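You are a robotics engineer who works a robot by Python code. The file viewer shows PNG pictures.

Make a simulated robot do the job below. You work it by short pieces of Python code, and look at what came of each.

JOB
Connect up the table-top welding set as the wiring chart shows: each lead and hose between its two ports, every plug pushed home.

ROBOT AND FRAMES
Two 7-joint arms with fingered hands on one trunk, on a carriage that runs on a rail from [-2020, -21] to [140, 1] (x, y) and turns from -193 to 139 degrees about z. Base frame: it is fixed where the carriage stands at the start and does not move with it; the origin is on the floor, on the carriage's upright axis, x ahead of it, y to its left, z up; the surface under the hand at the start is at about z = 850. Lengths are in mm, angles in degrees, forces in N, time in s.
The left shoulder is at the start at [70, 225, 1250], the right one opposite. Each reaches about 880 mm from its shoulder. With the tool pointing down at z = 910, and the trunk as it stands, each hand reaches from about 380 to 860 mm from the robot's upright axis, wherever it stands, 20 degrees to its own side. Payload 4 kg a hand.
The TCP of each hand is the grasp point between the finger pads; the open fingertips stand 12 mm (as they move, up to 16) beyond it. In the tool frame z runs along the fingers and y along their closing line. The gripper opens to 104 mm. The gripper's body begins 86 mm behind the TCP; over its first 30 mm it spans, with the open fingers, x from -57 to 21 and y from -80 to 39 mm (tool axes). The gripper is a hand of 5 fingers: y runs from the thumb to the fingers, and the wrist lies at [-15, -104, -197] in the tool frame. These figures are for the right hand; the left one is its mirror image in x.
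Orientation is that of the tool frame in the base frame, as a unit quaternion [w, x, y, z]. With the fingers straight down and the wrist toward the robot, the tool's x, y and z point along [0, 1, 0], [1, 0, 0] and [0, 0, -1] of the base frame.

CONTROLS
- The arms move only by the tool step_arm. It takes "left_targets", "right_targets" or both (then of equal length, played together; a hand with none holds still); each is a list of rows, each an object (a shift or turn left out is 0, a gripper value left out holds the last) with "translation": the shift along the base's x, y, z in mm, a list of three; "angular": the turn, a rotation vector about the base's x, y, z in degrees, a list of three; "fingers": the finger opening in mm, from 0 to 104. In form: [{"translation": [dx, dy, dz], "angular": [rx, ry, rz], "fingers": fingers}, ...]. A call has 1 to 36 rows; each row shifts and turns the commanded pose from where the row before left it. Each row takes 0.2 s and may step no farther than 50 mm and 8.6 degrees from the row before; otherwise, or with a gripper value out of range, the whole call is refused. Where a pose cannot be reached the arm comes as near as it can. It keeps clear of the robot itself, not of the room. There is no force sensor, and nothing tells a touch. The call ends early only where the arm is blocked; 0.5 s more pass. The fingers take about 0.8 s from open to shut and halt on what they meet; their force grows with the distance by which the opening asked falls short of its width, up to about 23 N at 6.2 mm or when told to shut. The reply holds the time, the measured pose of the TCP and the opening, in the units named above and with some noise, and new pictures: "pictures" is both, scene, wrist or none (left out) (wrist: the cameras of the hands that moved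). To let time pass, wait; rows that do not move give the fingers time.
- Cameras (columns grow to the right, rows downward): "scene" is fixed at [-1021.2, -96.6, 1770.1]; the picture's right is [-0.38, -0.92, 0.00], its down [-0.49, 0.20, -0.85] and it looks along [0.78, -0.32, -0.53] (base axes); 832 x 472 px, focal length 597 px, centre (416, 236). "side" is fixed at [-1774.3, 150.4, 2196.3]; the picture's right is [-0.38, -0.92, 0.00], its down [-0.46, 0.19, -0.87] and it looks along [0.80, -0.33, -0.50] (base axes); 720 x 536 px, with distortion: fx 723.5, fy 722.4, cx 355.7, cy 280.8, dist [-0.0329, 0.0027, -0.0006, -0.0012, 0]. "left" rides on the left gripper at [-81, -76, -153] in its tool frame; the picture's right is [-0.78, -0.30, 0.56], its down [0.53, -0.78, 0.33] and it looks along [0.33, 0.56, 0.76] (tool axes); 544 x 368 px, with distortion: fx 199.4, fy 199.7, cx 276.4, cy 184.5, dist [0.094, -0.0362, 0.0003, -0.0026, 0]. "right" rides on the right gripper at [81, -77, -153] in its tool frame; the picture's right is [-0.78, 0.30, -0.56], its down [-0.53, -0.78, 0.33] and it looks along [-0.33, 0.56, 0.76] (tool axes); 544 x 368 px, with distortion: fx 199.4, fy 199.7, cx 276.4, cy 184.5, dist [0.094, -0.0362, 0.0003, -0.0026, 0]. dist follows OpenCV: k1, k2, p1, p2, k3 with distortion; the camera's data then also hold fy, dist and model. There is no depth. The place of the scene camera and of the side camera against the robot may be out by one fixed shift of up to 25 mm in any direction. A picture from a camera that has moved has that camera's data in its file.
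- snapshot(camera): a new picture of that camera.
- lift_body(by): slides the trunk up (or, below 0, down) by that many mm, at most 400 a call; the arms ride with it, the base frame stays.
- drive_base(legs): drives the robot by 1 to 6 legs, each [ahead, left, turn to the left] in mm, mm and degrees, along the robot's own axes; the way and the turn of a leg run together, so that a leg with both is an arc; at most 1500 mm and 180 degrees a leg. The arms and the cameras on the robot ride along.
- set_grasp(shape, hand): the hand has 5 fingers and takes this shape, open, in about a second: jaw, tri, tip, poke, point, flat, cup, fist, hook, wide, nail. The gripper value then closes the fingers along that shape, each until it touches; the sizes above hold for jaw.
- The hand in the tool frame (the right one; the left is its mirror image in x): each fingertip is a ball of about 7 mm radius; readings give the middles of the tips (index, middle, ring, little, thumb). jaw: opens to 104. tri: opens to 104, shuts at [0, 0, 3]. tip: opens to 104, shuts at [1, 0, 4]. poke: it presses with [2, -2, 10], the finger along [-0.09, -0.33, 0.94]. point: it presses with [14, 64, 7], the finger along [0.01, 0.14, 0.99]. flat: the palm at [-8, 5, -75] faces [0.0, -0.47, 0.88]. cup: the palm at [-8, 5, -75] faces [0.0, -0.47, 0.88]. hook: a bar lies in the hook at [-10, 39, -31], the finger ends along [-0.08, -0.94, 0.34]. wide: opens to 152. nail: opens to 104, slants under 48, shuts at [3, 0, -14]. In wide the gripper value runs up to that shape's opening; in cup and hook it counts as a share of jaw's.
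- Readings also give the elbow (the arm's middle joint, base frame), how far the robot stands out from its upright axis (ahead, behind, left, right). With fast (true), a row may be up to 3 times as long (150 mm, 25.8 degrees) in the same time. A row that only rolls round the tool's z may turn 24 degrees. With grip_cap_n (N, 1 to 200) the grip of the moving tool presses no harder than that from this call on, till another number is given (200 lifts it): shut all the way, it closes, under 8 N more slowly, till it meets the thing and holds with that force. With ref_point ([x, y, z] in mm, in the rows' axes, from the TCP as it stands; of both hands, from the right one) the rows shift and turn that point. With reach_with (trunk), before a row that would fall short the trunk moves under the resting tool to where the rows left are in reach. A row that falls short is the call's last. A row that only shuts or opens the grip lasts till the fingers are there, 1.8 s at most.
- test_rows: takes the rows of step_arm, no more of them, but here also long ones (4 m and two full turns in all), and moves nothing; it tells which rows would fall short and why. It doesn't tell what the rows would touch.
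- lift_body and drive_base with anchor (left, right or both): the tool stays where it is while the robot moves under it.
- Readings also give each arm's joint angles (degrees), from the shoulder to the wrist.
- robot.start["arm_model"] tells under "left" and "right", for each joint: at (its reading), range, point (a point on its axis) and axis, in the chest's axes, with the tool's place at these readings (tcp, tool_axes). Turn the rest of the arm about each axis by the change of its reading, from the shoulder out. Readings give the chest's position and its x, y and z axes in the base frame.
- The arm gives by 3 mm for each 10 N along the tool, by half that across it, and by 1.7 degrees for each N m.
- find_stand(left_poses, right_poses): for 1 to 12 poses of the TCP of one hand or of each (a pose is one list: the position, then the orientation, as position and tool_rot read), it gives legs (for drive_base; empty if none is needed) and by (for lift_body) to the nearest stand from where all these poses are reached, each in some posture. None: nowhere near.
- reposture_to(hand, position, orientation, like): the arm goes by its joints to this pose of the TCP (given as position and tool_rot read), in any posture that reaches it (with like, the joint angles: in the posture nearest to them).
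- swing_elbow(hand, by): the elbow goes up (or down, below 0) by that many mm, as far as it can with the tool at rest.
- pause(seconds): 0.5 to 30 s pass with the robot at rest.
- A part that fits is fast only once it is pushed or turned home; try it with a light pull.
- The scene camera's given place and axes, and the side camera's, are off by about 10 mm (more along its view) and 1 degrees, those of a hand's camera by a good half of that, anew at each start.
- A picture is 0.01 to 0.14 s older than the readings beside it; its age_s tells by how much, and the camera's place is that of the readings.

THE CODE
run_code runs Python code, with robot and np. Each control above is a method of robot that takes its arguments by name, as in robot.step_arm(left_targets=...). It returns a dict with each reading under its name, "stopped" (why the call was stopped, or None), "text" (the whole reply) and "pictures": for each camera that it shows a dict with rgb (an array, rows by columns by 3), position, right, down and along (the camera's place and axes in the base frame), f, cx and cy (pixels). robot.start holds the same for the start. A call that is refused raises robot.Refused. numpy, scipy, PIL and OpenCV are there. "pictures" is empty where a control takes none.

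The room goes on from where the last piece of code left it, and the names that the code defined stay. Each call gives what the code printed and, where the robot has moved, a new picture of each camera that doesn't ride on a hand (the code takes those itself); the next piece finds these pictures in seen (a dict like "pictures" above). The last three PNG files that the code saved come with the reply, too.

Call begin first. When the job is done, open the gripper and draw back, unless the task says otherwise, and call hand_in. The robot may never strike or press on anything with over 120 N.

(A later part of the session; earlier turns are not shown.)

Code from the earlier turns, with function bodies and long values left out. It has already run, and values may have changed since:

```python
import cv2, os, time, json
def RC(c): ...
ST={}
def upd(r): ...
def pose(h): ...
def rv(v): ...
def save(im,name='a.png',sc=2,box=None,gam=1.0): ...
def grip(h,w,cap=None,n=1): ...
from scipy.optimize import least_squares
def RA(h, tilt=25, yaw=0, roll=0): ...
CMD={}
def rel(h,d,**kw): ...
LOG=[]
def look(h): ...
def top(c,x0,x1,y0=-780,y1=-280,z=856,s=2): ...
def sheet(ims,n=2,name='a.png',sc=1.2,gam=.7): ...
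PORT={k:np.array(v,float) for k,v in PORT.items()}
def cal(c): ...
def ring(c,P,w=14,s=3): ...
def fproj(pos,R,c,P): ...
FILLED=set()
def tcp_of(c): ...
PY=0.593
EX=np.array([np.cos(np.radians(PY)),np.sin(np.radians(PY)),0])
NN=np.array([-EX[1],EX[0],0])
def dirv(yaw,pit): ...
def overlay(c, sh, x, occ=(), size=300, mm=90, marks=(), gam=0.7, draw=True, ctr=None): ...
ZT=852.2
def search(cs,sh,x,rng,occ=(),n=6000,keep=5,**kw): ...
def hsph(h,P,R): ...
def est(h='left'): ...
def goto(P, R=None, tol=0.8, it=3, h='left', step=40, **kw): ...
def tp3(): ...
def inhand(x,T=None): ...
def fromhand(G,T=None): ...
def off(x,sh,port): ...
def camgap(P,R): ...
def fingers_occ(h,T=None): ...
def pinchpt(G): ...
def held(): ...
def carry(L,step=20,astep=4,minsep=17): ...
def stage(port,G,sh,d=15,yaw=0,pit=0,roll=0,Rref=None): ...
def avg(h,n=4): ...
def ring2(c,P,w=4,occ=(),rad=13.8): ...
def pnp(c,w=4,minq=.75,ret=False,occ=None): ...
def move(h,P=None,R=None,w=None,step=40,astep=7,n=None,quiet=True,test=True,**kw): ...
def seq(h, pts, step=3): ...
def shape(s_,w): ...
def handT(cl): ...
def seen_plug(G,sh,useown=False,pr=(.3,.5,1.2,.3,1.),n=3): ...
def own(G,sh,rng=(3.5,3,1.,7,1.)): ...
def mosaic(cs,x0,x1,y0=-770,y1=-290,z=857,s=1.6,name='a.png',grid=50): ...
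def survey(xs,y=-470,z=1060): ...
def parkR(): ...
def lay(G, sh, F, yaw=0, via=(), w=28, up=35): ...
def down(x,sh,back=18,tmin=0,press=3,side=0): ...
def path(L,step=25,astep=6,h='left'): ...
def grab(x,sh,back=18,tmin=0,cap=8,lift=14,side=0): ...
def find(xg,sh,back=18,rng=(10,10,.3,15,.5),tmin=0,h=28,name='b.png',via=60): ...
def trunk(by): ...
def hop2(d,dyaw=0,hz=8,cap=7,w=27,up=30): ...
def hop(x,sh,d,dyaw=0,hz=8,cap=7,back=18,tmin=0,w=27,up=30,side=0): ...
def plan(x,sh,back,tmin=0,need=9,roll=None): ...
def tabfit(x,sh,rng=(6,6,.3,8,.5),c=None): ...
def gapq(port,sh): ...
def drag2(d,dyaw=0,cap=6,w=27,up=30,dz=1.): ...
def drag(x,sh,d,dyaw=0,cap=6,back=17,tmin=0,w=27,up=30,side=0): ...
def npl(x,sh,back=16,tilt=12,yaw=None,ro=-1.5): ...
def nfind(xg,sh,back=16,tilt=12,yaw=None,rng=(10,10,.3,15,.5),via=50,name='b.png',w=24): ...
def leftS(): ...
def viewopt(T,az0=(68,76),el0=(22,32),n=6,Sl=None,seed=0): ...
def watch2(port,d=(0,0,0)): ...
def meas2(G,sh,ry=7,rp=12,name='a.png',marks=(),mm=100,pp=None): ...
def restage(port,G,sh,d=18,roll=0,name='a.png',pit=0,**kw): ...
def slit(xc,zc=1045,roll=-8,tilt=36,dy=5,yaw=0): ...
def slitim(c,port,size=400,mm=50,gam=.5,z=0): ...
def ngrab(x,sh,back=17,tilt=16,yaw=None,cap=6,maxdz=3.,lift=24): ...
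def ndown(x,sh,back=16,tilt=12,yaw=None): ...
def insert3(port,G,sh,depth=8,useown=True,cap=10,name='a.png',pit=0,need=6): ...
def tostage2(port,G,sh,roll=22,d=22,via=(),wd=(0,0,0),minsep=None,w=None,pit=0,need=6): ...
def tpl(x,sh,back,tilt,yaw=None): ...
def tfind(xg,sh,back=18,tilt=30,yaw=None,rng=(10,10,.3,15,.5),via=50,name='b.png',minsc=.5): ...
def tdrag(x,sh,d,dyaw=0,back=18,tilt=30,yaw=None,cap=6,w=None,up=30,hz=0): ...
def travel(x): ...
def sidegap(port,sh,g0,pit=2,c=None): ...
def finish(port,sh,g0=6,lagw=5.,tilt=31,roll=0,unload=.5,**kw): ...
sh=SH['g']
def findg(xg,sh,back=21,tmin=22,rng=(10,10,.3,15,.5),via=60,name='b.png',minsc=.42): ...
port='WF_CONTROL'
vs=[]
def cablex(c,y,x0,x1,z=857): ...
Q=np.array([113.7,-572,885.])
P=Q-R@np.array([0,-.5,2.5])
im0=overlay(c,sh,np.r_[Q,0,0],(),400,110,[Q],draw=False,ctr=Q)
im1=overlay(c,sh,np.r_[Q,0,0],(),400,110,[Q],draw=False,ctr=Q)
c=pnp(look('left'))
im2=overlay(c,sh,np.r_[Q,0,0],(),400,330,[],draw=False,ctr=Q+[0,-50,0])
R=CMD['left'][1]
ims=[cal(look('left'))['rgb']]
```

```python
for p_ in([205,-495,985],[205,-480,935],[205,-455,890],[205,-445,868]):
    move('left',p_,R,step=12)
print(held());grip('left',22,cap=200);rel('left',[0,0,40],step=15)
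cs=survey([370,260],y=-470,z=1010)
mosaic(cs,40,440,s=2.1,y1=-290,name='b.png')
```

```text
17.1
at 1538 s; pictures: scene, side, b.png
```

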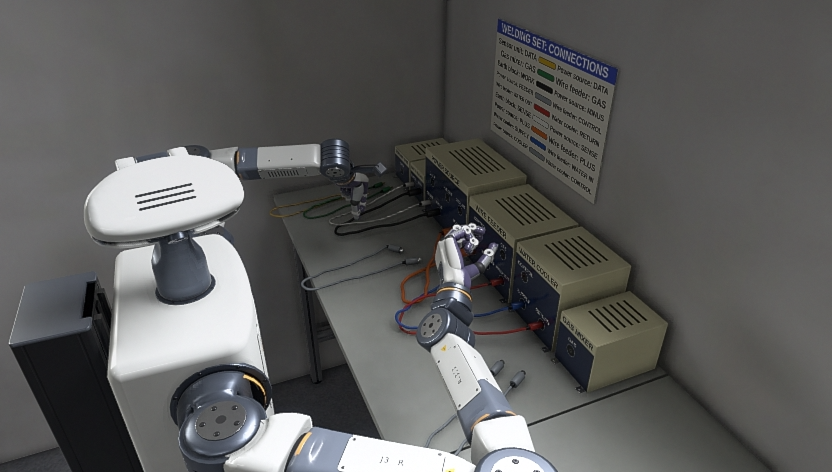

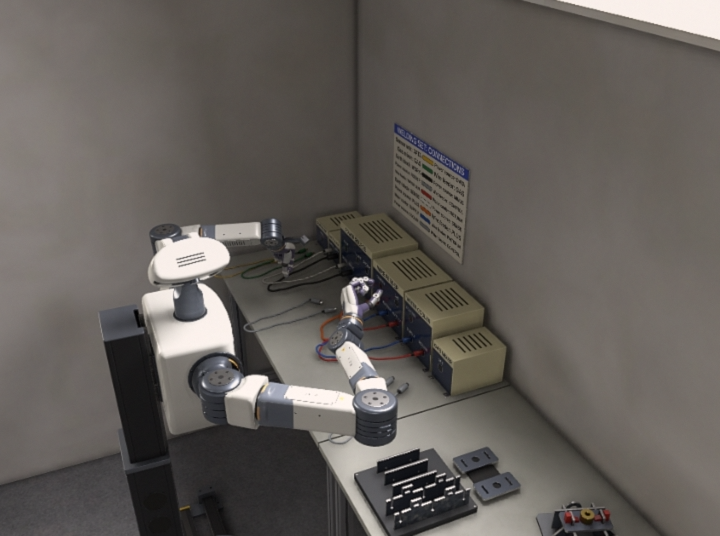

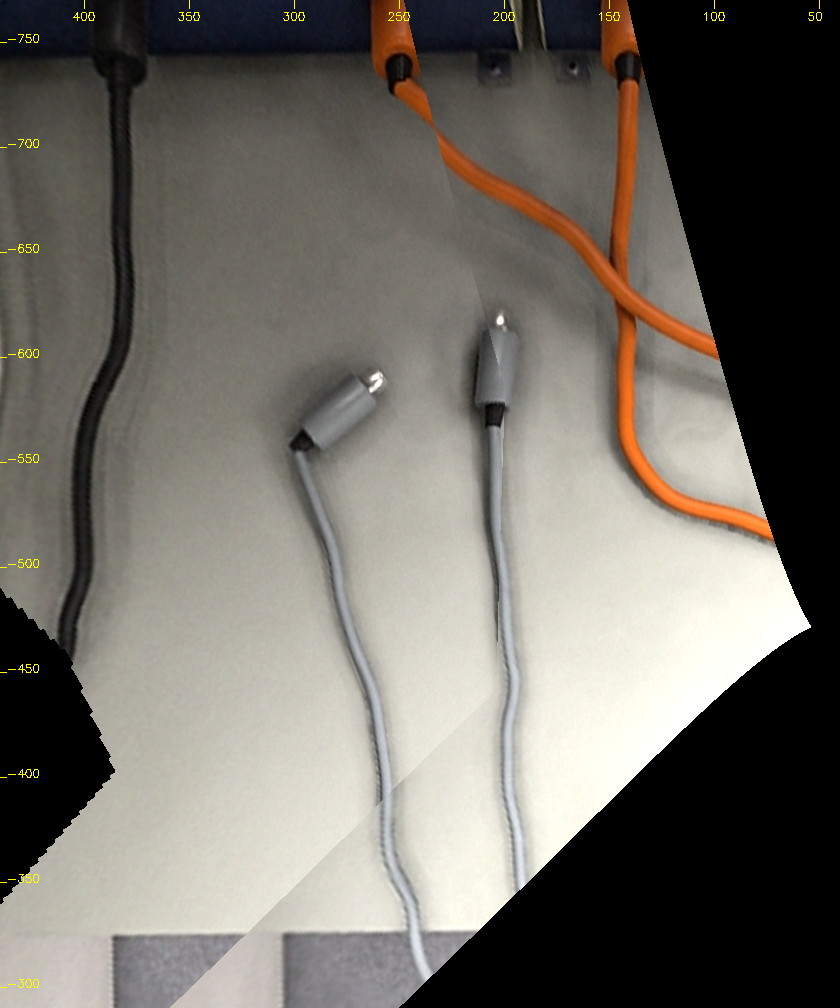

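```python
def pnp(c,w=4,minq=.75,ret=False,occ=None,mingraz=.13):
    cc=cal(c);ob=[]
    if occ is None: occ=[(s_[:3],s_[3]*.8) for s_ in hsph(c['hand'],*tcp_of(cc))[1:8]]+(fingers_occ('left') if 'left_shape' in ST else [])
    for k,P in PORT.items():
        dist=np.linalg.norm(P-cc['position'])
        if dist>420: continue
        graz=(cc['position']-P)@NN/dist
        if graz>.35 and k not in FILLED:
            r=ring(cc,P,w=w)
            if r and r[2]>minq: ob.append((P,r[1],.15));continue
        if dist<(300 if c['hand']=='left' else 420) and graz>mingraz:
            r=ring2(cc,P,occ=occ+([(P+NN*t,9) for t in(5,15,25,35)] if k in FILLED else []))
            if r and r[1]>.1: ob.append((P,r[0],.25))
    if not ob: return (cc,0,np.zeros(6)) if ret else cc
    Pp=np.array([o[0] for o in ob]);uv=np.array([o[1] for o in ob]);sg=np.array([o[2] for o in ob])[:,None];R=RC(cc)
    f=lambda v:np.r_[((fproj(cc['position']+v[:3],rv(v[3:])@R,cc,Pp)-uv)/sg).ravel(),v[:3]/0.9,v[3:]/0.08]
    v=least_squares(f,np.zeros(6),loss='soft_l1').x
    if c['hand']=='left' and len(ob)<3 and np.linalg.norm(v[:3])>3: return (cc,0,np.zeros(6)) if ret else cc
    d=dict(cc);d['position']=cc['position']+v[:3];d['right'],d['down'],d['along']=(rv(v[3:])@R).T;d['nring']=len(ob);d['v']=v
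    return (d,len(ob),v) if ret else d
def align2(port,G,sh,d=4,tol=.7,it=8,useown=False):
    hist=[]
    for i in range(it):
        x,x0,cs,scs,occ=seen_plug(G,sh,useown);o=off(x,sh,port);print(' off',o,'by readings',off(x0,sh,port)[:3],scs,[c.get('nring') for c in cs],round(held(),1))
        e=np.array([o[0],o[1]-d,o[2]])
        if max(abs(e[0]),abs(e[2]))<tol and abs(e[1])<2: return True,x,cs,occ
        if i>=3 and max(abs(e[0]),abs(e[2]))<1.1 and abs(e[1])<2: return True,x,cs,occ
        k=1 if np.abs(e).max()>3 and i==0 else .7
        rel('left',-(EX*np.clip(e[0],-3,3)+NN*e[1]+np.array([0,0,np.clip(e[2],-3,3)]))*k,step=10,test=False)
    return False,x,cs,occ
def insert3(port,G,sh,depth=8,useown=True,cap=10,name='a.png',pit=0,need=6,steps=None):
    P,R=stage(port,G,sh,9,pit=pit);gm=min(camgap(P-NN*k,R) for k in(0,9,9+depth));assert gm>need,gm
    e=est()-CMD['left'][0];move('left',P-e,R,step=10,astep=3)
    ok,x,cs,occ=align2(port,G,sh,d=4,useown=useown);t=[overlay(c,sh,x,occ,300,66,[PORT[port]],ctr=PORT[port]+NN*18,gam=.55) for c in cs]
    if not ok: sheet(t,2,name,1,gam=1);raise RuntimeError('line-up did not settle')
    d0=off(x,sh,port)[1];c0=CMD['left'][0].copy();p0=est()
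    for k,(s_,wx,wz) in enumerate(steps or [(1,0,0),(4,0,0),(6.5,0,0),(9,0,0),(depth+2,1,1),(depth+2,-1.5,-1),(depth+2.5,0,0)]):
        s_+=d0
        if k==3: grip('left',0,cap=cap)
        move('left',c0-NN*s_+EX*wx+[0,0,wz],test=False,step=3);adv=(p0-est())@NN;lag=s_-adv
        print('  in',round(adv-d0,1),'lag',round(lag,1),'apart',round(held(),1),end=';')
        if k==1: t.append(overlay(pnp(avg('right',2)),sh,x,occ,300,66,[PORT[port]],draw=False,ctr=PORT[port]+NN*18,gam=.55))
        if held()<12+sh[0] or (lag>3.5 and adv-d0<3.5) or adv-d0>depth: break
    t.append(overlay(pnp(avg('right',2)),sh,x,occ,300,66,[PORT[port]],draw=False,ctr=PORT[port]+NN*18,gam=.55));sheet(t,4,name,1,gam=1);print()
    return adv-d0,lag
def tgrab(x,sh,back=21,tilt=30,yaw=None,cap=10,lift=22,side=0):
    P,R=tpl(x,sh,back,tilt,yaw);P[2]-=.4;P=P+R[:,1]*side;assert camgap(P,R)>8
    move('left',P+[0,0,22],R,step=15);goto(P+[0,0,5],R,step=10,it=2);rel('left',[0,0,-5.5],step=3,test=False);e=est()-P
    x,c,sc_=tabfit(x,sh,(2,2,.3,3,.5),pnp(look('left')));G=inhand(x,handT(c));print('down',e,'pinch',pinchpt(G),sc_)
    if e[2]>2.5: rel('left',[0,0,25],step=10);raise RuntimeError('stopped high')
    grip('left',0,cap=cap,n=2);rel('left',[0,0,lift],step=7,test=False);print('lifted',tp3(),round(held(),1))
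    tp=np.array(ST['left_fingertips']);mid=(tp[0]+tp[4])/2;d=G[1].copy();d[1]*=.3;d/=np.linalg.norm(d)
    return (mid+[0,0,-1.]+d*((G[0]-mid)@G[1]),d)
def tfindg(xg,sh,back=21,tilt=30,yaw=None,rng=(10,10,.3,15,.5),via=50,name='b.png',minsc=.45):
    xg=np.array([xg[0],xg[1],ZT+sh[0],xg[2],0.]);P,R=tpl(xg,sh,back,tilt,yaw);print('camgap',round(camgap(P,R),1));assert camgap(P,R)>8
    if via: move('left',P+[0,25,via+15],R,step=30,astep=6)
    move('left',P+[0,0,32]+R[:,1]*22,R,step=20)
    c=pnp(avg('left',5));x,c,sc_=tabfit(xg,sh,rng,c);print('plug',x,sc_,'rings',c.get('nring'))
    if name: save(overlay(c,sh,x,(),400,140),name,1)
    if sc_[0]<minsc: raise RuntimeError('poor fit')
    return x
grip('left',29,cap=200)
x=tfindg([203,-610,-3],sh)
```

```text
camgap 156.6
plug [ 197.8 -608.1  861.6   -6.    -0. ] [0.4] rings 3
Traceback (most recent call last):
  File "code175", line 63, in <module>
    x=tfindg([203,-610,-3],sh)
  File "code175", line 60, in tfindg
    if sc_[0]<minsc: raise RuntimeError('poor fit')
                     ^^^^^^^^^^^^^^^^^^^^^^^^^^^^^^
RuntimeError: poor fit
at 1541 s; pictures: scene, side, b.png
```

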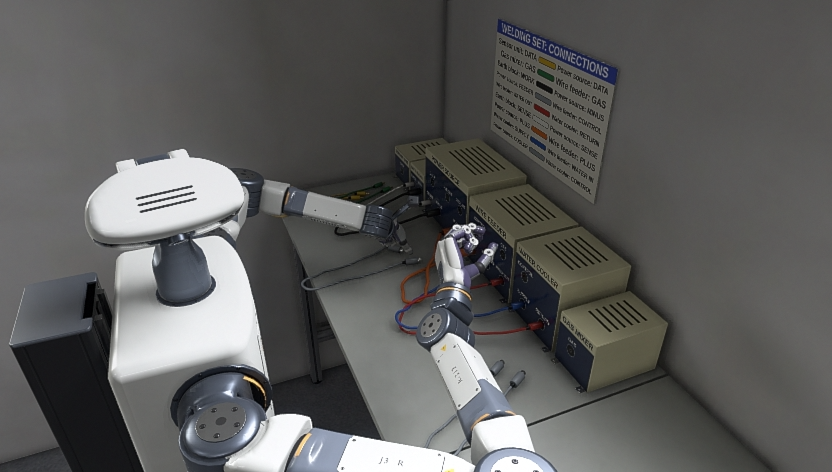

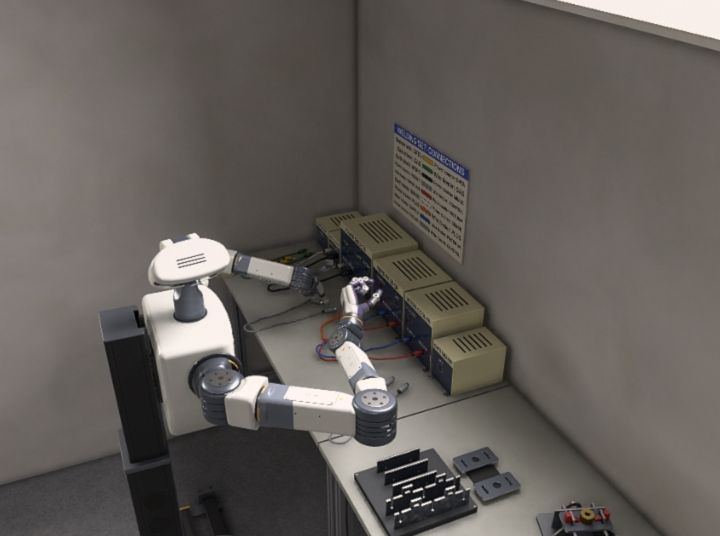

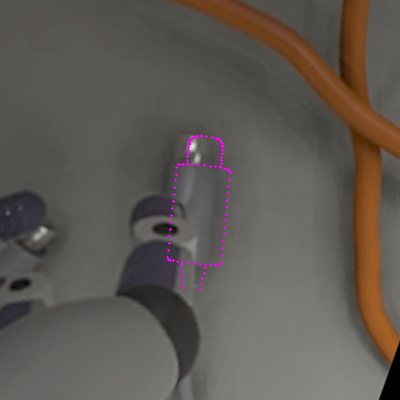

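```python
def tfindg(xg,sh,back=21,tilt=30,yaw=None,rng=(10,10,.3,15,.5),via=50,name='b.png',minsc=.5):
    xg=np.array([xg[0],xg[1],ZT+sh[0],xg[2],0.]);P,R=tpl(xg,sh,back,tilt,yaw);print('camgap',round(camgap(P,R),1));assert camgap(P,R)>8
    Pl=P+[0,0,42]+R[:,1]*38-dirv(xg[3],0)*15
    if via: move('left',Pl+[0,10,via],R,step=30,astep=6)
    move('left',Pl,R,step=20)
    c=pnp(avg('left',5));x,c,sc_=tabfit(xg,sh,rng,c);print('plug',x,sc_,'rings',c.get('nring'))
    if name: save(overlay(c,sh,x,(),400,140),name,1)
    if sc_[0]<minsc: raise RuntimeError('poor fit')
    return x
x=tfindg([203,-610,-3],sh,via=0)
```

```text
camgap 156.6
plug [ 198.5 -608.1  861.6  -11.8   -0. ] [0.4] rings 4
Traceback (most recent call last):
  File "code176", line 10, in <module>
    x=tfindg([203,-610,-3],sh,via=0)
  File "code176", line 8, in tfindg
    if sc_[0]<minsc: raise RuntimeError('poor fit')
                     ^^^^^^^^^^^^^^^^^^^^^^^^^^^^^^
RuntimeError: poor fit
at 1542 s; pictures: scene, side, b.png
```

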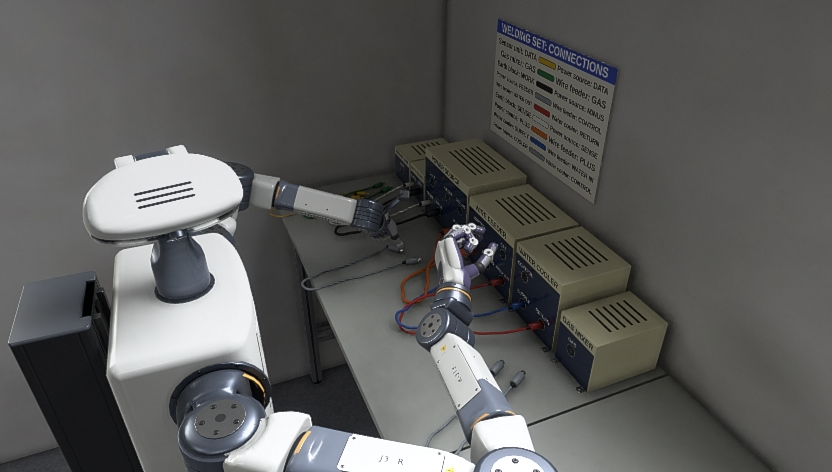

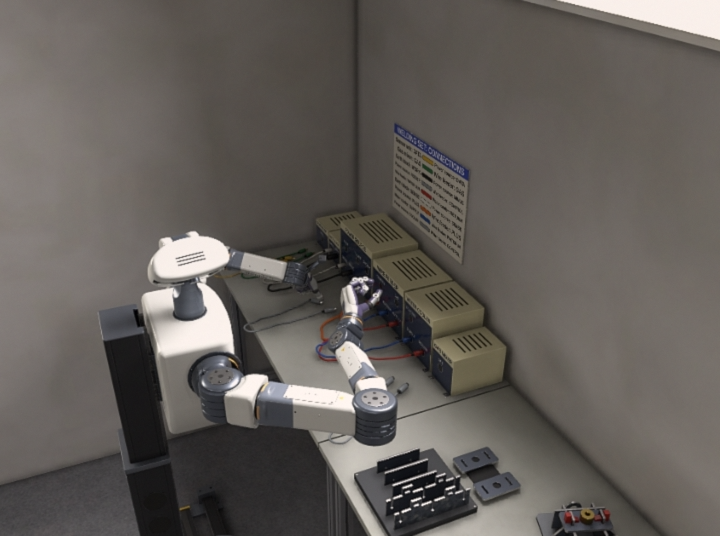

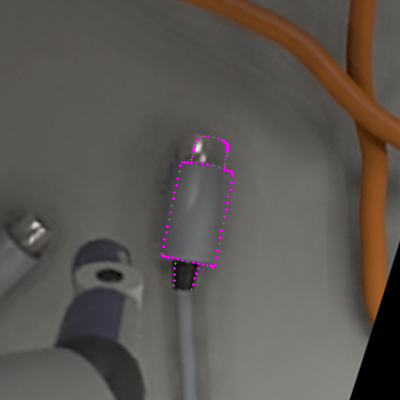

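```python
def avgf(h,n=6):
    cs=[look(h) for _ in range(n)];c=cs[-1];f=np.mean([k['rgb'] for k in cs],0);c['rgb']=f.round().astype(np.uint8);del LOG[-n:-1];c['id']=len(LOG)-1;return c,f
def blu(c,f):
    f=cv2.GaussianBlur(f.astype(np.float32),(0,0),.6);r=np.log((f[...,2]+6)/(f[...,0]+6));m=np.median(r[150:330,250:450])
    d=dict(c);g=np.clip(100+(r-m)*700,0,255).astype(np.uint8);d['rgb']=np.dstack([g,c['rgb'][...,1],g]);return d
c,f=avgf('left',8);c=pnp(c);cb=blu(c,f)
x,_,sc_=tabfit([202,-608,0,-5,0],sh,(8,8,.3,12,.5),cb);print(x,sc_)
sheet([overlay(cb,sh,x,(),450,100),overlay(cb,sh,x,(),450,100,draw=False),overlay(c,sh,x,(),450,100)],3,'a.png',1,gam=1)
```

```text
[ 202.7 -609.1  861.6   -5.4   -0. ] [0.8]
at 1542 s; pictures: a.png
```

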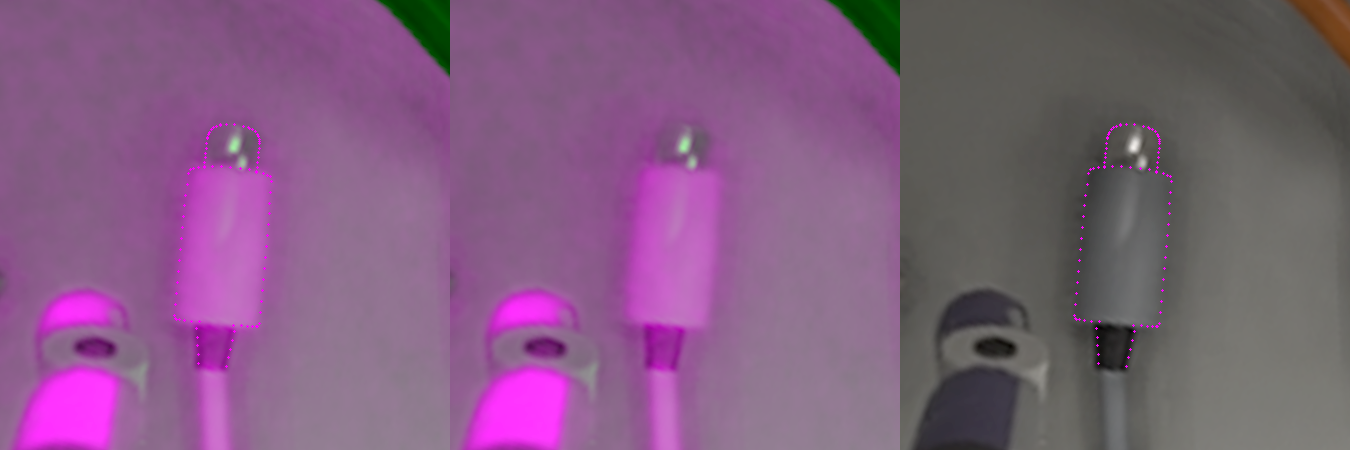

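```python
def tfindg(xg,sh,back=21,tilt=30,yaw=None,rng=(10,10,.3,15,.5),via=50,name='b.png',minsc=.55):
    xg=np.array([xg[0],xg[1],ZT+sh[0],xg[2],0.]);P,R=tpl(xg,sh,back,tilt,yaw);print('camgap',round(camgap(P,R),1));assert camgap(P,R)>8
    Pl=P+[0,0,42]+R[:,1]*38-dirv(xg[3],0)*15
    if via: move('left',Pl+[0,10,via],R,step=30,astep=6)
    move('left',Pl,R,step=20)
    c,f=avgf('left',8);c=pnp(c);x,_,sc_=tabfit(xg,sh,rng,blu(c,f));print('plug',x,sc_,'rings',c.get('nring'))
    if name: save(overlay(c,sh,x,(),400,140),name,1)
    if sc_[0]<minsc: raise RuntimeError('poor fit')
    return x
def tgrab(x,sh,back=21,tilt=30,yaw=None,cap=10,lift=22,side=0):
    P,R=tpl(x,sh,back,tilt,yaw);P[2]-=.4;P=P+R[:,1]*side;assert camgap(P,R)>8
    move('left',P+[0,0,26],R,step=15);goto(P+[0,0,5],R,step=10,it=2);rel('left',[0,0,-5.5],step=3,test=False);e=est()-P
    G=inhand(x,handT(pnp(look('left'))));print('down',e,'pinch',pinchpt(G))
    if e[2]>2.5: rel('left',[0,0,25],step=10);raise RuntimeError('stopped high')
    grip('left',0,cap=cap,n=2);rel('left',[0,0,lift],step=7,test=False);print('lifted',tp3(),round(held(),1))
    tp=np.array(ST['left_fingertips']);mid=(tp[0]+tp[4])/2;d=G[1].copy();d[1]*=.3;d/=np.linalg.norm(d)
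    return (mid+[0,0,-1.]+d*((G[0]-mid)@G[1]),d)
G=tgrab(x,sh,21,30,cap=10)
assert held()>24
G,x=tostage2(port,G,sh,roll=5,d=20,minsep=23,via=[([185,-590,940],None)])
if max(abs(x[3]-PY),abs(x[4]))>2.5: G,x=restage(port,G,sh,14,name='b.png')
```

```text
down [1.2 0.9 0.5] pinch [ 0.  -2.   2.6]
lifted [[-0.1, 15.1, 3.4], [8.3, -2.4, -56.0], [0.3, -14.0, 2.8]] 29.1
gaps [np.float64(66.1), np.float64(46.1), np.float64(38.1), np.float64(35.6)]
carried; tips apart 30.1 width 17.6
off [-1.4 21.5  7.9 -0.5 10.8] [0.7 0.5] pinch [0.  0.6 2.2] [-0.94, -0.03, 0.33] [4, 1] 30.6
gaps [np.float64(50.0), np.float64(36.1), np.float64(27.3)] tilt 19.3
off [-1.1 15.1  0.8  3.4  2.3] [0.7 0.8] pinch [0.  0.1 1.9] [-0.96, 0.03, 0.29] [None, 1] 30.1
at 1557 s; pictures: scene, side, a.png, b.png
```

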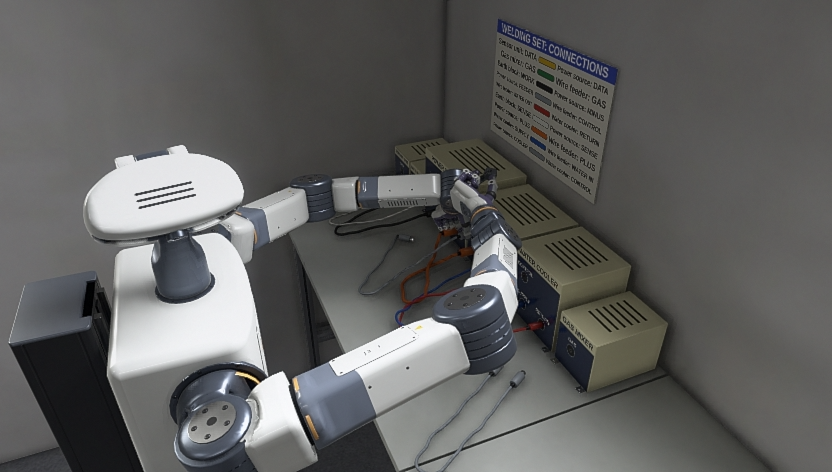

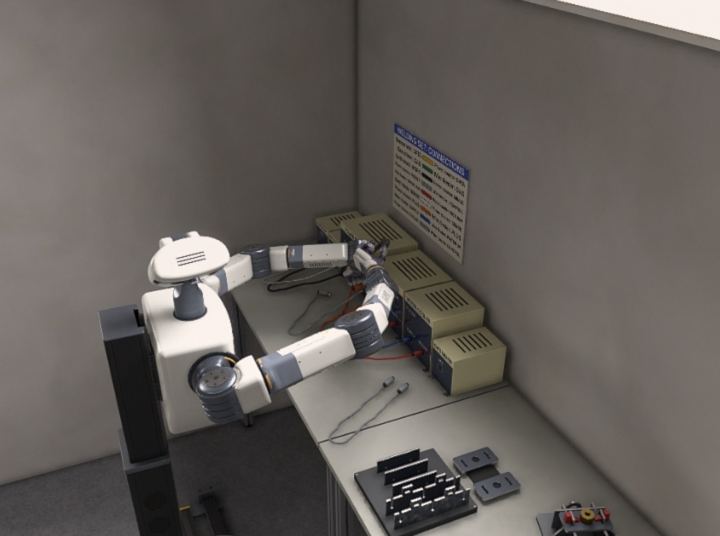

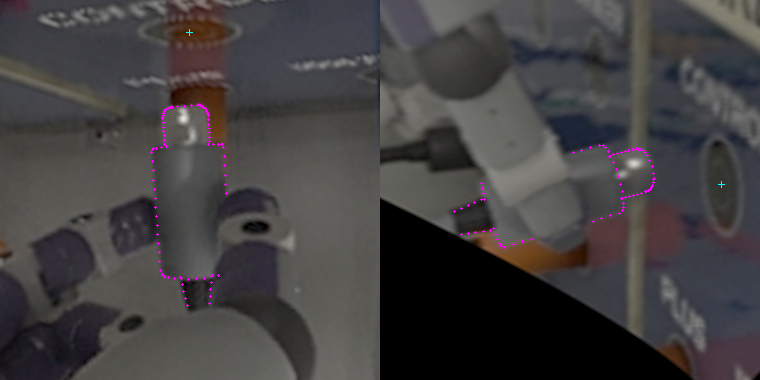

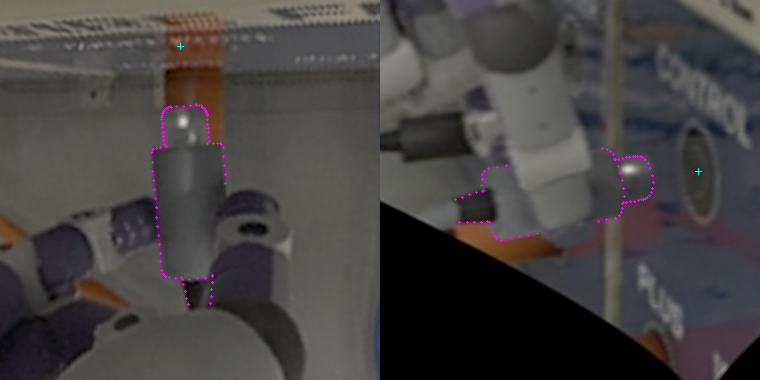

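```python
r_=insert3(port,G,sh,depth=5,useown=False,cap=12,steps=[(0,0,0),(2.5,0,0),(4.5,0,0),(6.5,0,0),(7.5,1,.5)]);print(r_)
g,x,c,q=sidegap(port,sh,6,1);print(g,x[4],q)
save(overlay(c,sh,x,fingers_occ('left'),400,80,[PORT[port]],gam=.55),'b.png',1)
```

```text
off [ 3.   9.8 -0.8  0.1 -0.2] by readings [ 3.   9.8 -1.5] [0.7] [None, 1] 30.0
 off [-2.   2.6 -0.   0.1  0. ] by readings [-2.   2.1  0.5] [0.7] [None, 1] 30.0
 off [ 0.8  4.4 -2.1  0.1 -2. ] by readings [0.9 5.1 0.5] [0.6] [None, 1] 31.1
 off [ 0.9  3.4 -0.1  0.2  1.5] by readings [0.9 3.8 1.8] [0.5] [None, 1] 27.5
  in 0.1 lag -0.1 apart 27.7;  in 1.2 lag 1.3 apart 28.0;  in 2.8 lag 1.7 apart 27.6;  in 5.2 lag 1.3 apart 23.1;
(np.float64(5.2091217701059636), np.float64(1.2908782298940373))
9.800000000000004 4.0 0.6172692775726318
at 1563 s; pictures: scene, side, a.png, b.png
```

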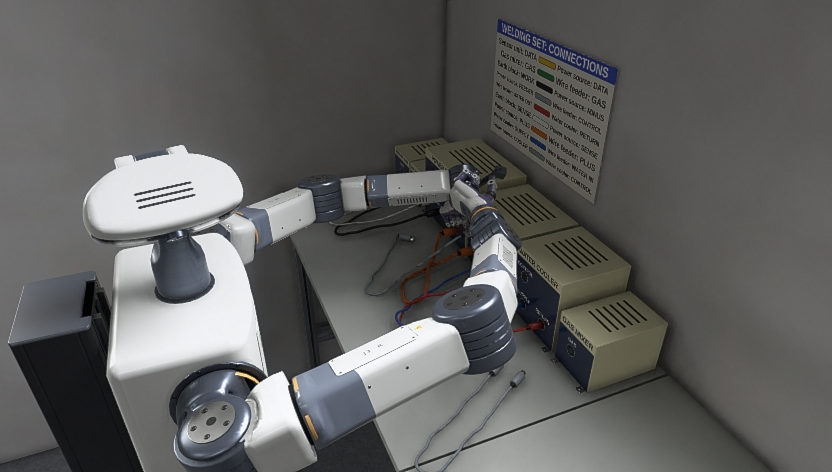

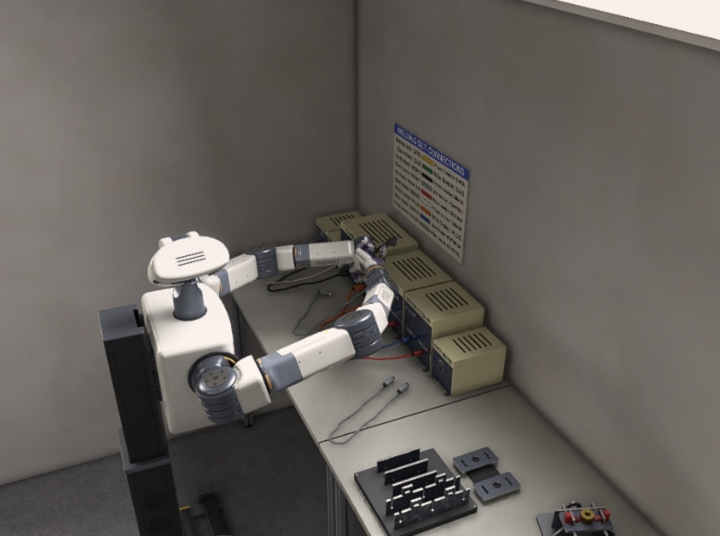

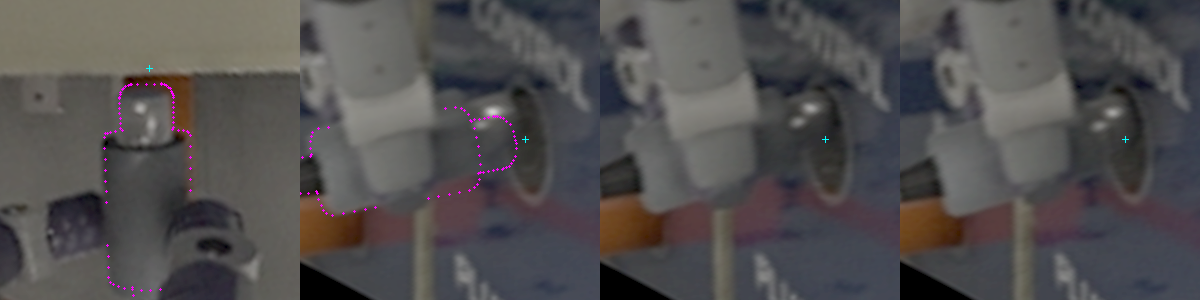

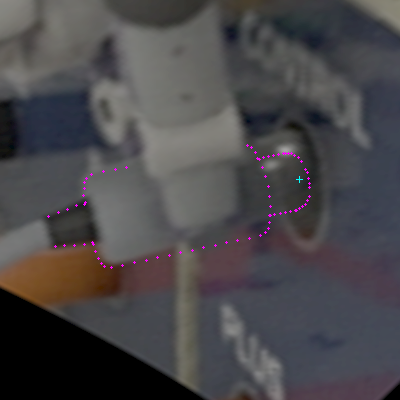

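```python
print(tp3(),ST['left_width'])
rel('left',NN*18,step=5,test=False);print(tp3(),ST['left_width'])
def meas3(G,sh,name='a.png',marks=(),rng=(2.5,4,4,7,12),mm=100,usecs=(0,1)):
    c0,f0=avgf('left',3);c1,f1=avgf('right',5);cs=[pnp(c0),pnp(c1)];T=handT(cs[0]);occ=fingers_occ('left',T)
    x,_,scs=search([cs[i] for i in usecs],sh,fromhand(G,T),rng,occ,n=9000,keep=6)
    if name: sheet([overlay(c,sh,x,occ,380,mm,marks,gam=.6,draw=dr) for c in cs for dr in(True,False)],4,name,1,gam=1)
    return inhand(x,T),x,cs,scs
xx=fromhand(G);xx[4]+=10;xx[2]+=5;G1=inhand(xx)
G,x,cs,scs=meas3(G1,sh,marks=[PORT[port]]);print('off',off(x,sh,port),scs,'pinch',pinchpt(G),G[1].round(2).tolist(),G[0])
```

```text
[[-0.7, 12.2, 3.1], [7.5, -2.0, -58.1], [0.1, -10.9, 2.1]] 15.6
[[-0.7, 12.2, 3.1], [7.5, -2.0, -58.1], [-2.8, -12.4, 3.5]] 13.8
off [-0.2 16.1 11.1  0.9 19.3] [0.7 0.7] pinch [0.  0.2 3.2] [-1.0, 0.01, -0.04] [-18.3   0.5   2.4]
at 1564 s; pictures: scene, side, a.png
```

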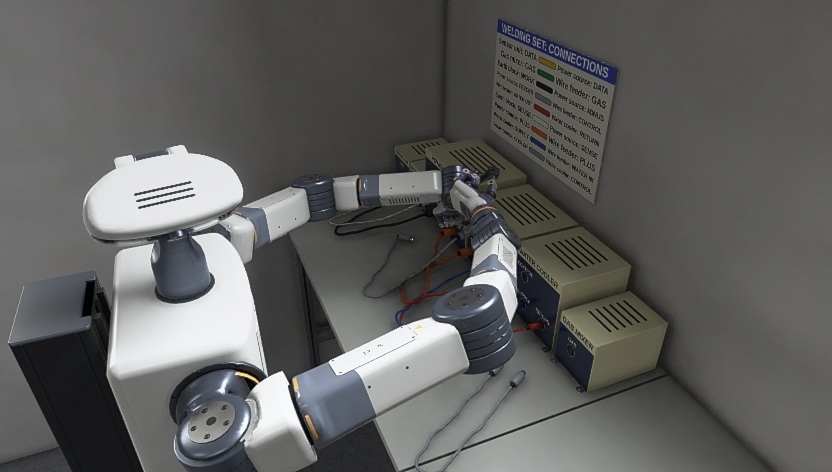

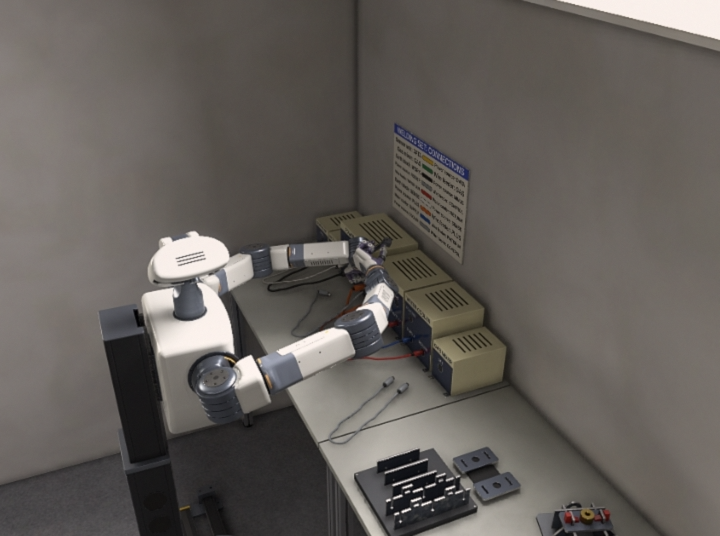

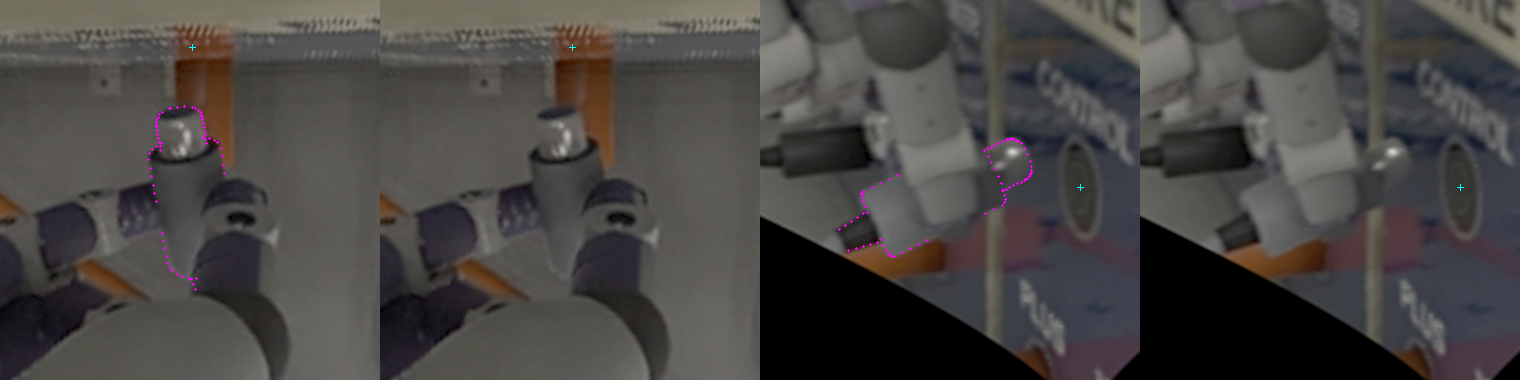

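```python
move('right',CMD['right'][0]+[-60,40,0])
R=CMD['left'][1]
ok=carry([(CMD['left'][0]+[10,50,0],None),([195,-600,930],RA('left',5,-3,-2))],step=14,minsep=18);print(ok)
xx=fromhand(G);print(xx)
move('left',[200,-590,872],RA('left',-2,-3,-2),step=12);print(held())
move('left',[200,-590,866],step=5,test=False);grip('left',30,cap=200);rel('left',[0,0,35],step=14)
shape('tri',29)
x=tfindg([200,-609,-3],sh,tilt=20,via=0,rng=(12,12,.3,25,.5))
```

```text
carried; tips apart 23.2 width 15.4
True
[ 197.6 -617.6  930.1   -2.6    7.6]
23.2
camgap 123.3
plug [ 207.3 -608.4  861.6    9.    -0. ] [0.7] rings 3
at 1578 s; pictures: scene, side, b.png
```

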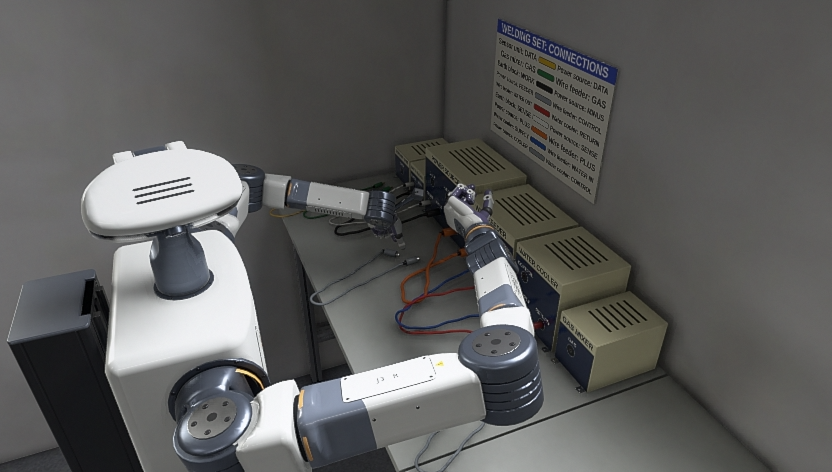

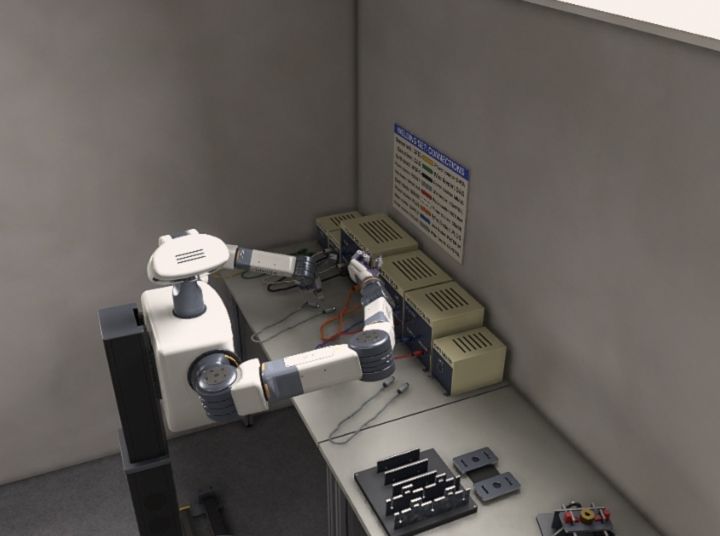

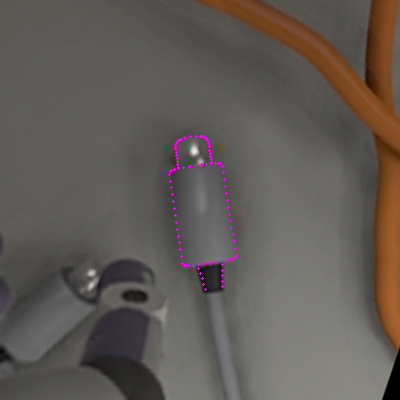

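```python
def ggrab(x,sh,back=21,tilt=14,cap=11,lift=22,side=0):
    t_,y_,P,R=plan(x,sh,back,tilt);P=P+R[:,1]*side
    move('left',P+[0,0,26],R,step=15);goto(P+[0,0,4],R,step=10,it=2);rel('left',[0,0,-5.5],step=3,test=False);e=est()-P
    G=inhand(x,handT(pnp(look('left'))));print('down tilt',t_,e,'pinch',pinchpt(G))
    if e[2]>2.5: rel('left',[0,0,25],step=10);raise RuntimeError('stopped high')
    grip('left',0,cap=cap,n=2);rel('left',[0,0,lift],step=7,test=False);print('lifted',tp3(),round(held(),1))
    tp=np.array(ST['left_fingertips']);mid=((tp[0]+tp[1])/2+tp[4])/2;d=G[1].copy();d[1]*=.3;d/=np.linalg.norm(d)
    return (mid+d*((G[0]-mid)@G[1]),d)
def bias(n=4):
    vs=[]
    for i in range(n):
        c=look('left');p,nr,v=pnp(c,ret=True)
        if nr>=2: vs.append(tcp_of(p)[0]-(.6*tcp_of(cal(c))[0]+.4*pose('left')[0]))
        LOG.pop()
    print('bias',np.round(vs,1).tolist());return np.mean(vs,0) if vs else np.zeros(3)
G=ggrab(x,sh,21,14,cap=11)
assert held()>24
tl=np.degrees(np.arcsin(G[1][2]));P,R=stage(port,G,sh,70,roll=6,Rref=RA('left',tl,0))
carry([([185,-590,940],None),(P,R)],step=14,minsep=23);b_=bias()
G,x=tostage2(port,G,sh,roll=6,d=22,minsep=23)
if max(abs(x[3]-PY),abs(x[4]))>2.5: G,x=restage(port,G,sh,22,name='b.png')
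```

```text
down tilt 14.0 [ 0.3 -0.9 -0.5] pinch [ 0.  -1.3  3.1]
lifted [[-9.4, 13.6, 3.9], [8.9, 13.1, 3.7], [-0.1, -14.5, 3.3]] 28.1
carried; tips apart 27.9 width 13.4
bias [[-0.6, -0.4, -0.4], [-0.6, -0.4, -0.4], [-0.6, -0.4, -0.4], [-0.6, -0.4, -0.4]]
gaps [np.float64(52.2), np.float64(30.2), np.float64(22.2), np.float64(19.7)]
carried; tips apart 28.7 width 13.0
off [-2.3 24.2 -1.3  0.4 -3.8] [0.7 0.5] pinch [ 0.  -1.5  3.7] [-0.95, 0.02, 0.31] [None, 1] 28.7
gaps [np.float64(54.8), np.float64(32.8), np.float64(23.8)] tilt 18.1
off [-1.7 21.8  2.1 -1.4  2.2] [0.7 0.6] pinch [ 0.  -1.1  3.7] [-0.96, -0.01, 0.28] [None, 1] 28.7
at 1592 s; pictures: scene, side, a.png, b.png
```

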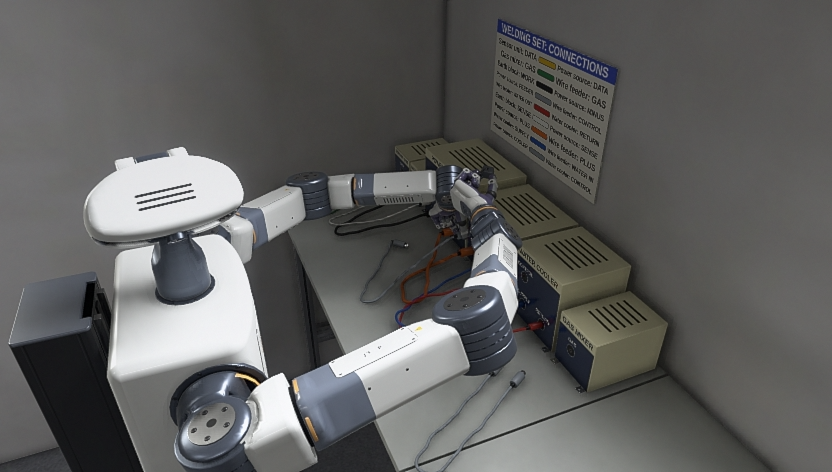

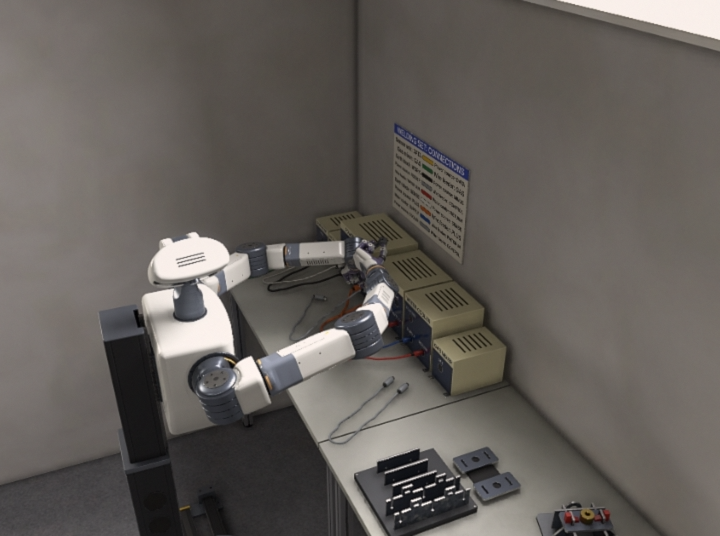

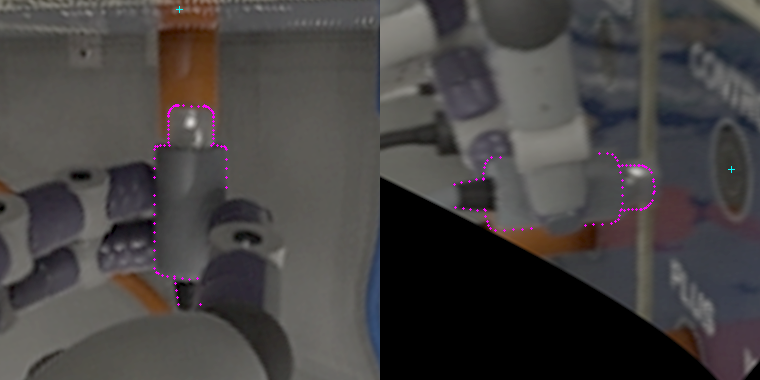

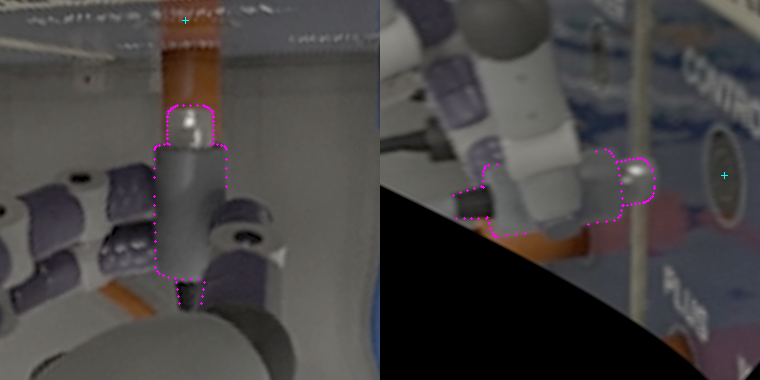

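```python
r_=insert3(port,G,sh,depth=5,useown=False,cap=13,steps=[(0,0,0),(2.5,0,0),(4.5,0,0),(6.5,0,0),(7.5,1,.5)]);print(r_)
g,x,c,q=sidegap(port,sh,6,1);print(g,x[4],q)
save(overlay(c,sh,x,fingers_occ('left'),400,80,[PORT[port]],gam=.55),'b.png',1)
```

```text
off [-0.5  8.7 -0.5 -0.  -0.1] by readings [-0.4  9.9  0.2] [0.7] [None, 1] 28.7
 off [ 1.3  4.  -2.  -0.1 -1.9] by readings [1.4 4.4 0.7] [0.7] [None, 1] 28.7
 off [ 0.   2.7  2.4 -0.1  1.1] by readings [0.2 3.6 3.1] [0.6] [None, 1] 27.7
 off [ 0.6  3.7 -1.5 -0.1 -1.2] by readings [ 0.6  5.1 -0.7] [0.7] [None, 1] 27.9
 off [ 0.   4.4 -0.9 -0.  -1.3] by readings [0.1 4.6 0.3] [0.6] [None, 1] 27.9
  in -2.6 lag 2.6 apart 27.9;  in 1.1 lag 1.4 apart 26.8;  in 2.0 lag 2.5 apart 26.8;  in 4.1 lag 2.4 apart 27.0;  in 4.5 lag 3.0 apart 27.2;
(np.float64(4.513866583842215), np.float64(2.9861334161577844))
7.399999999999949 -3.5 0.6073431372642517
at 1598 s; pictures: scene, side, a.png, b.png
```

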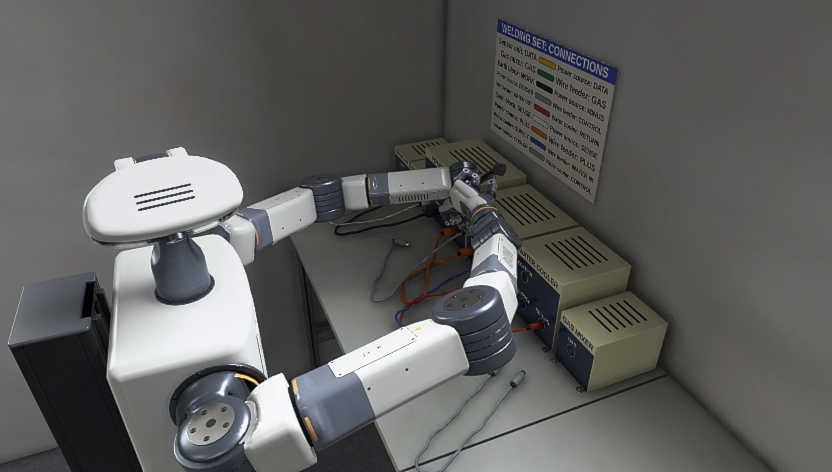

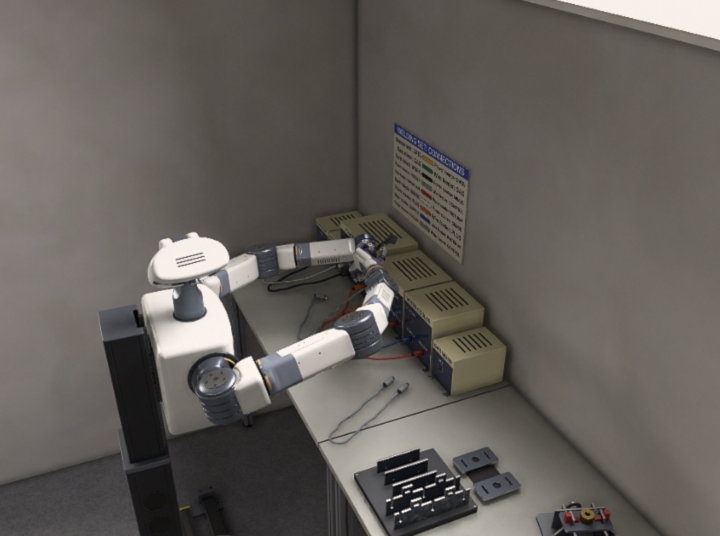

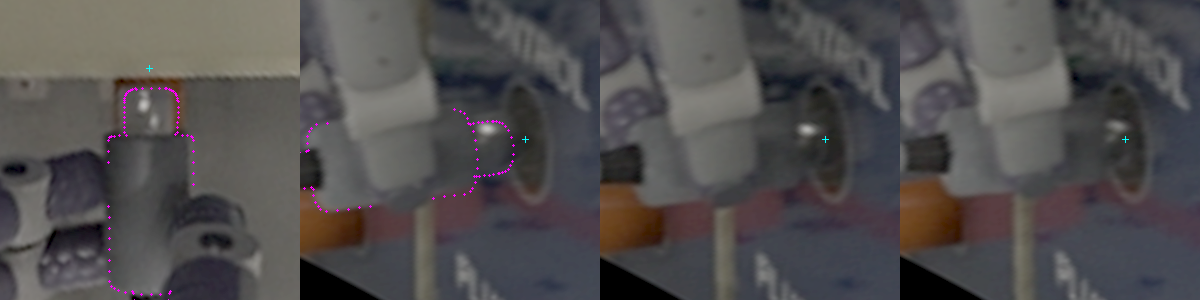

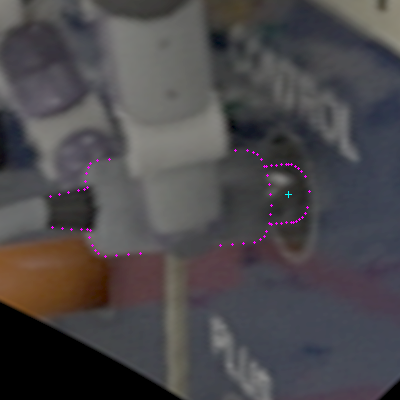

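```python
def wiggle2(port,sh,g,lagw=4.,nmax=10,amp=1.8,name='a.png',cap=18,dz=0.,lag0=2.,minsep=None,done=.3):
    grip('left',0,cap=cap);c0=CMD['left'][0].copy();e0=(est()-c0)@NN-lag0;s_=0;t=[];ok=0;log=[];lag=lag0;a=0.;pit=0
    for i in range(nmax):
        s_+=np.clip(lagw-lag,0,2.5);pts=[]
        for k in range(2):
            a+=2.3;A=amp*(i>0);pts.append(c0-NN*s_+EX*(A*np.cos(a))+[0,0,A*np.sin(a)+dz])
        pts.append(c0-NN*s_+[0,0,dz])
        seq('left',pts,step=6)
        g,x,c,q=sidegap(port,sh,g,0,pnp(avg('right',3)));p=est();lag=(p-CMD['left'][0])@NN-e0;log.append((round(g,1),round(x[4]),round(lag,1),round(held())))
        dz+=np.clip(x[4]*.15,-.6,.6)
        if i%2==0 or i==nmax-1: t.append(overlay(c,sh,x,(),250,66,[PORT[port]],draw=False,ctr=PORT[port]+NN*18,gam=.55))
        ok=ok+1 if (g<=done and lag>3) else 0
        if ok>=3 or held()<(minsep or 12+sh[0]) or camgap(p,CMD['left'][1])<6: break
    t.append(overlay(c,sh,x,fingers_occ('left'),250,66,[PORT[port]],draw=True,ctr=PORT[port]+NN*18,gam=.55))
    if name: sheet(t,6,name,1,gam=1)
    print('gap,pitch,lag,apart',[tuple(float(v) for v in l) for l in log],'dz',round(dz,1),'camgap',round(camgap(p,CMD['left'][1]),1))
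    move('left',c0-NN*(s_-max(0,lag-lag0))+[0,0,dz],test=False)
    return ok>=3,g
ok,g=wiggle2(port,sh,7.4,lagw=4.5,nmax=8,dz=-1.2,cap=17)
```

```text
gap,pitch,lag,apart [(7.0, -2.0, 3.0, 26.0), (6.0, -3.0, 3.5, 26.0), (5.0, -3.0, 4.2, 26.0), (4.9, -2.0, 4.1, 26.0), (3.9, -2.0, 2.7, 27.0), (-1.0, -2.0, 2.7, 27.0), (-1.0, 0.0, 4.1, 26.0), (-1.3, 2.0, 4.5, 26.0)] dz -2.8 camgap 20.8
at 1606 s; pictures: scene, side, a.png
```

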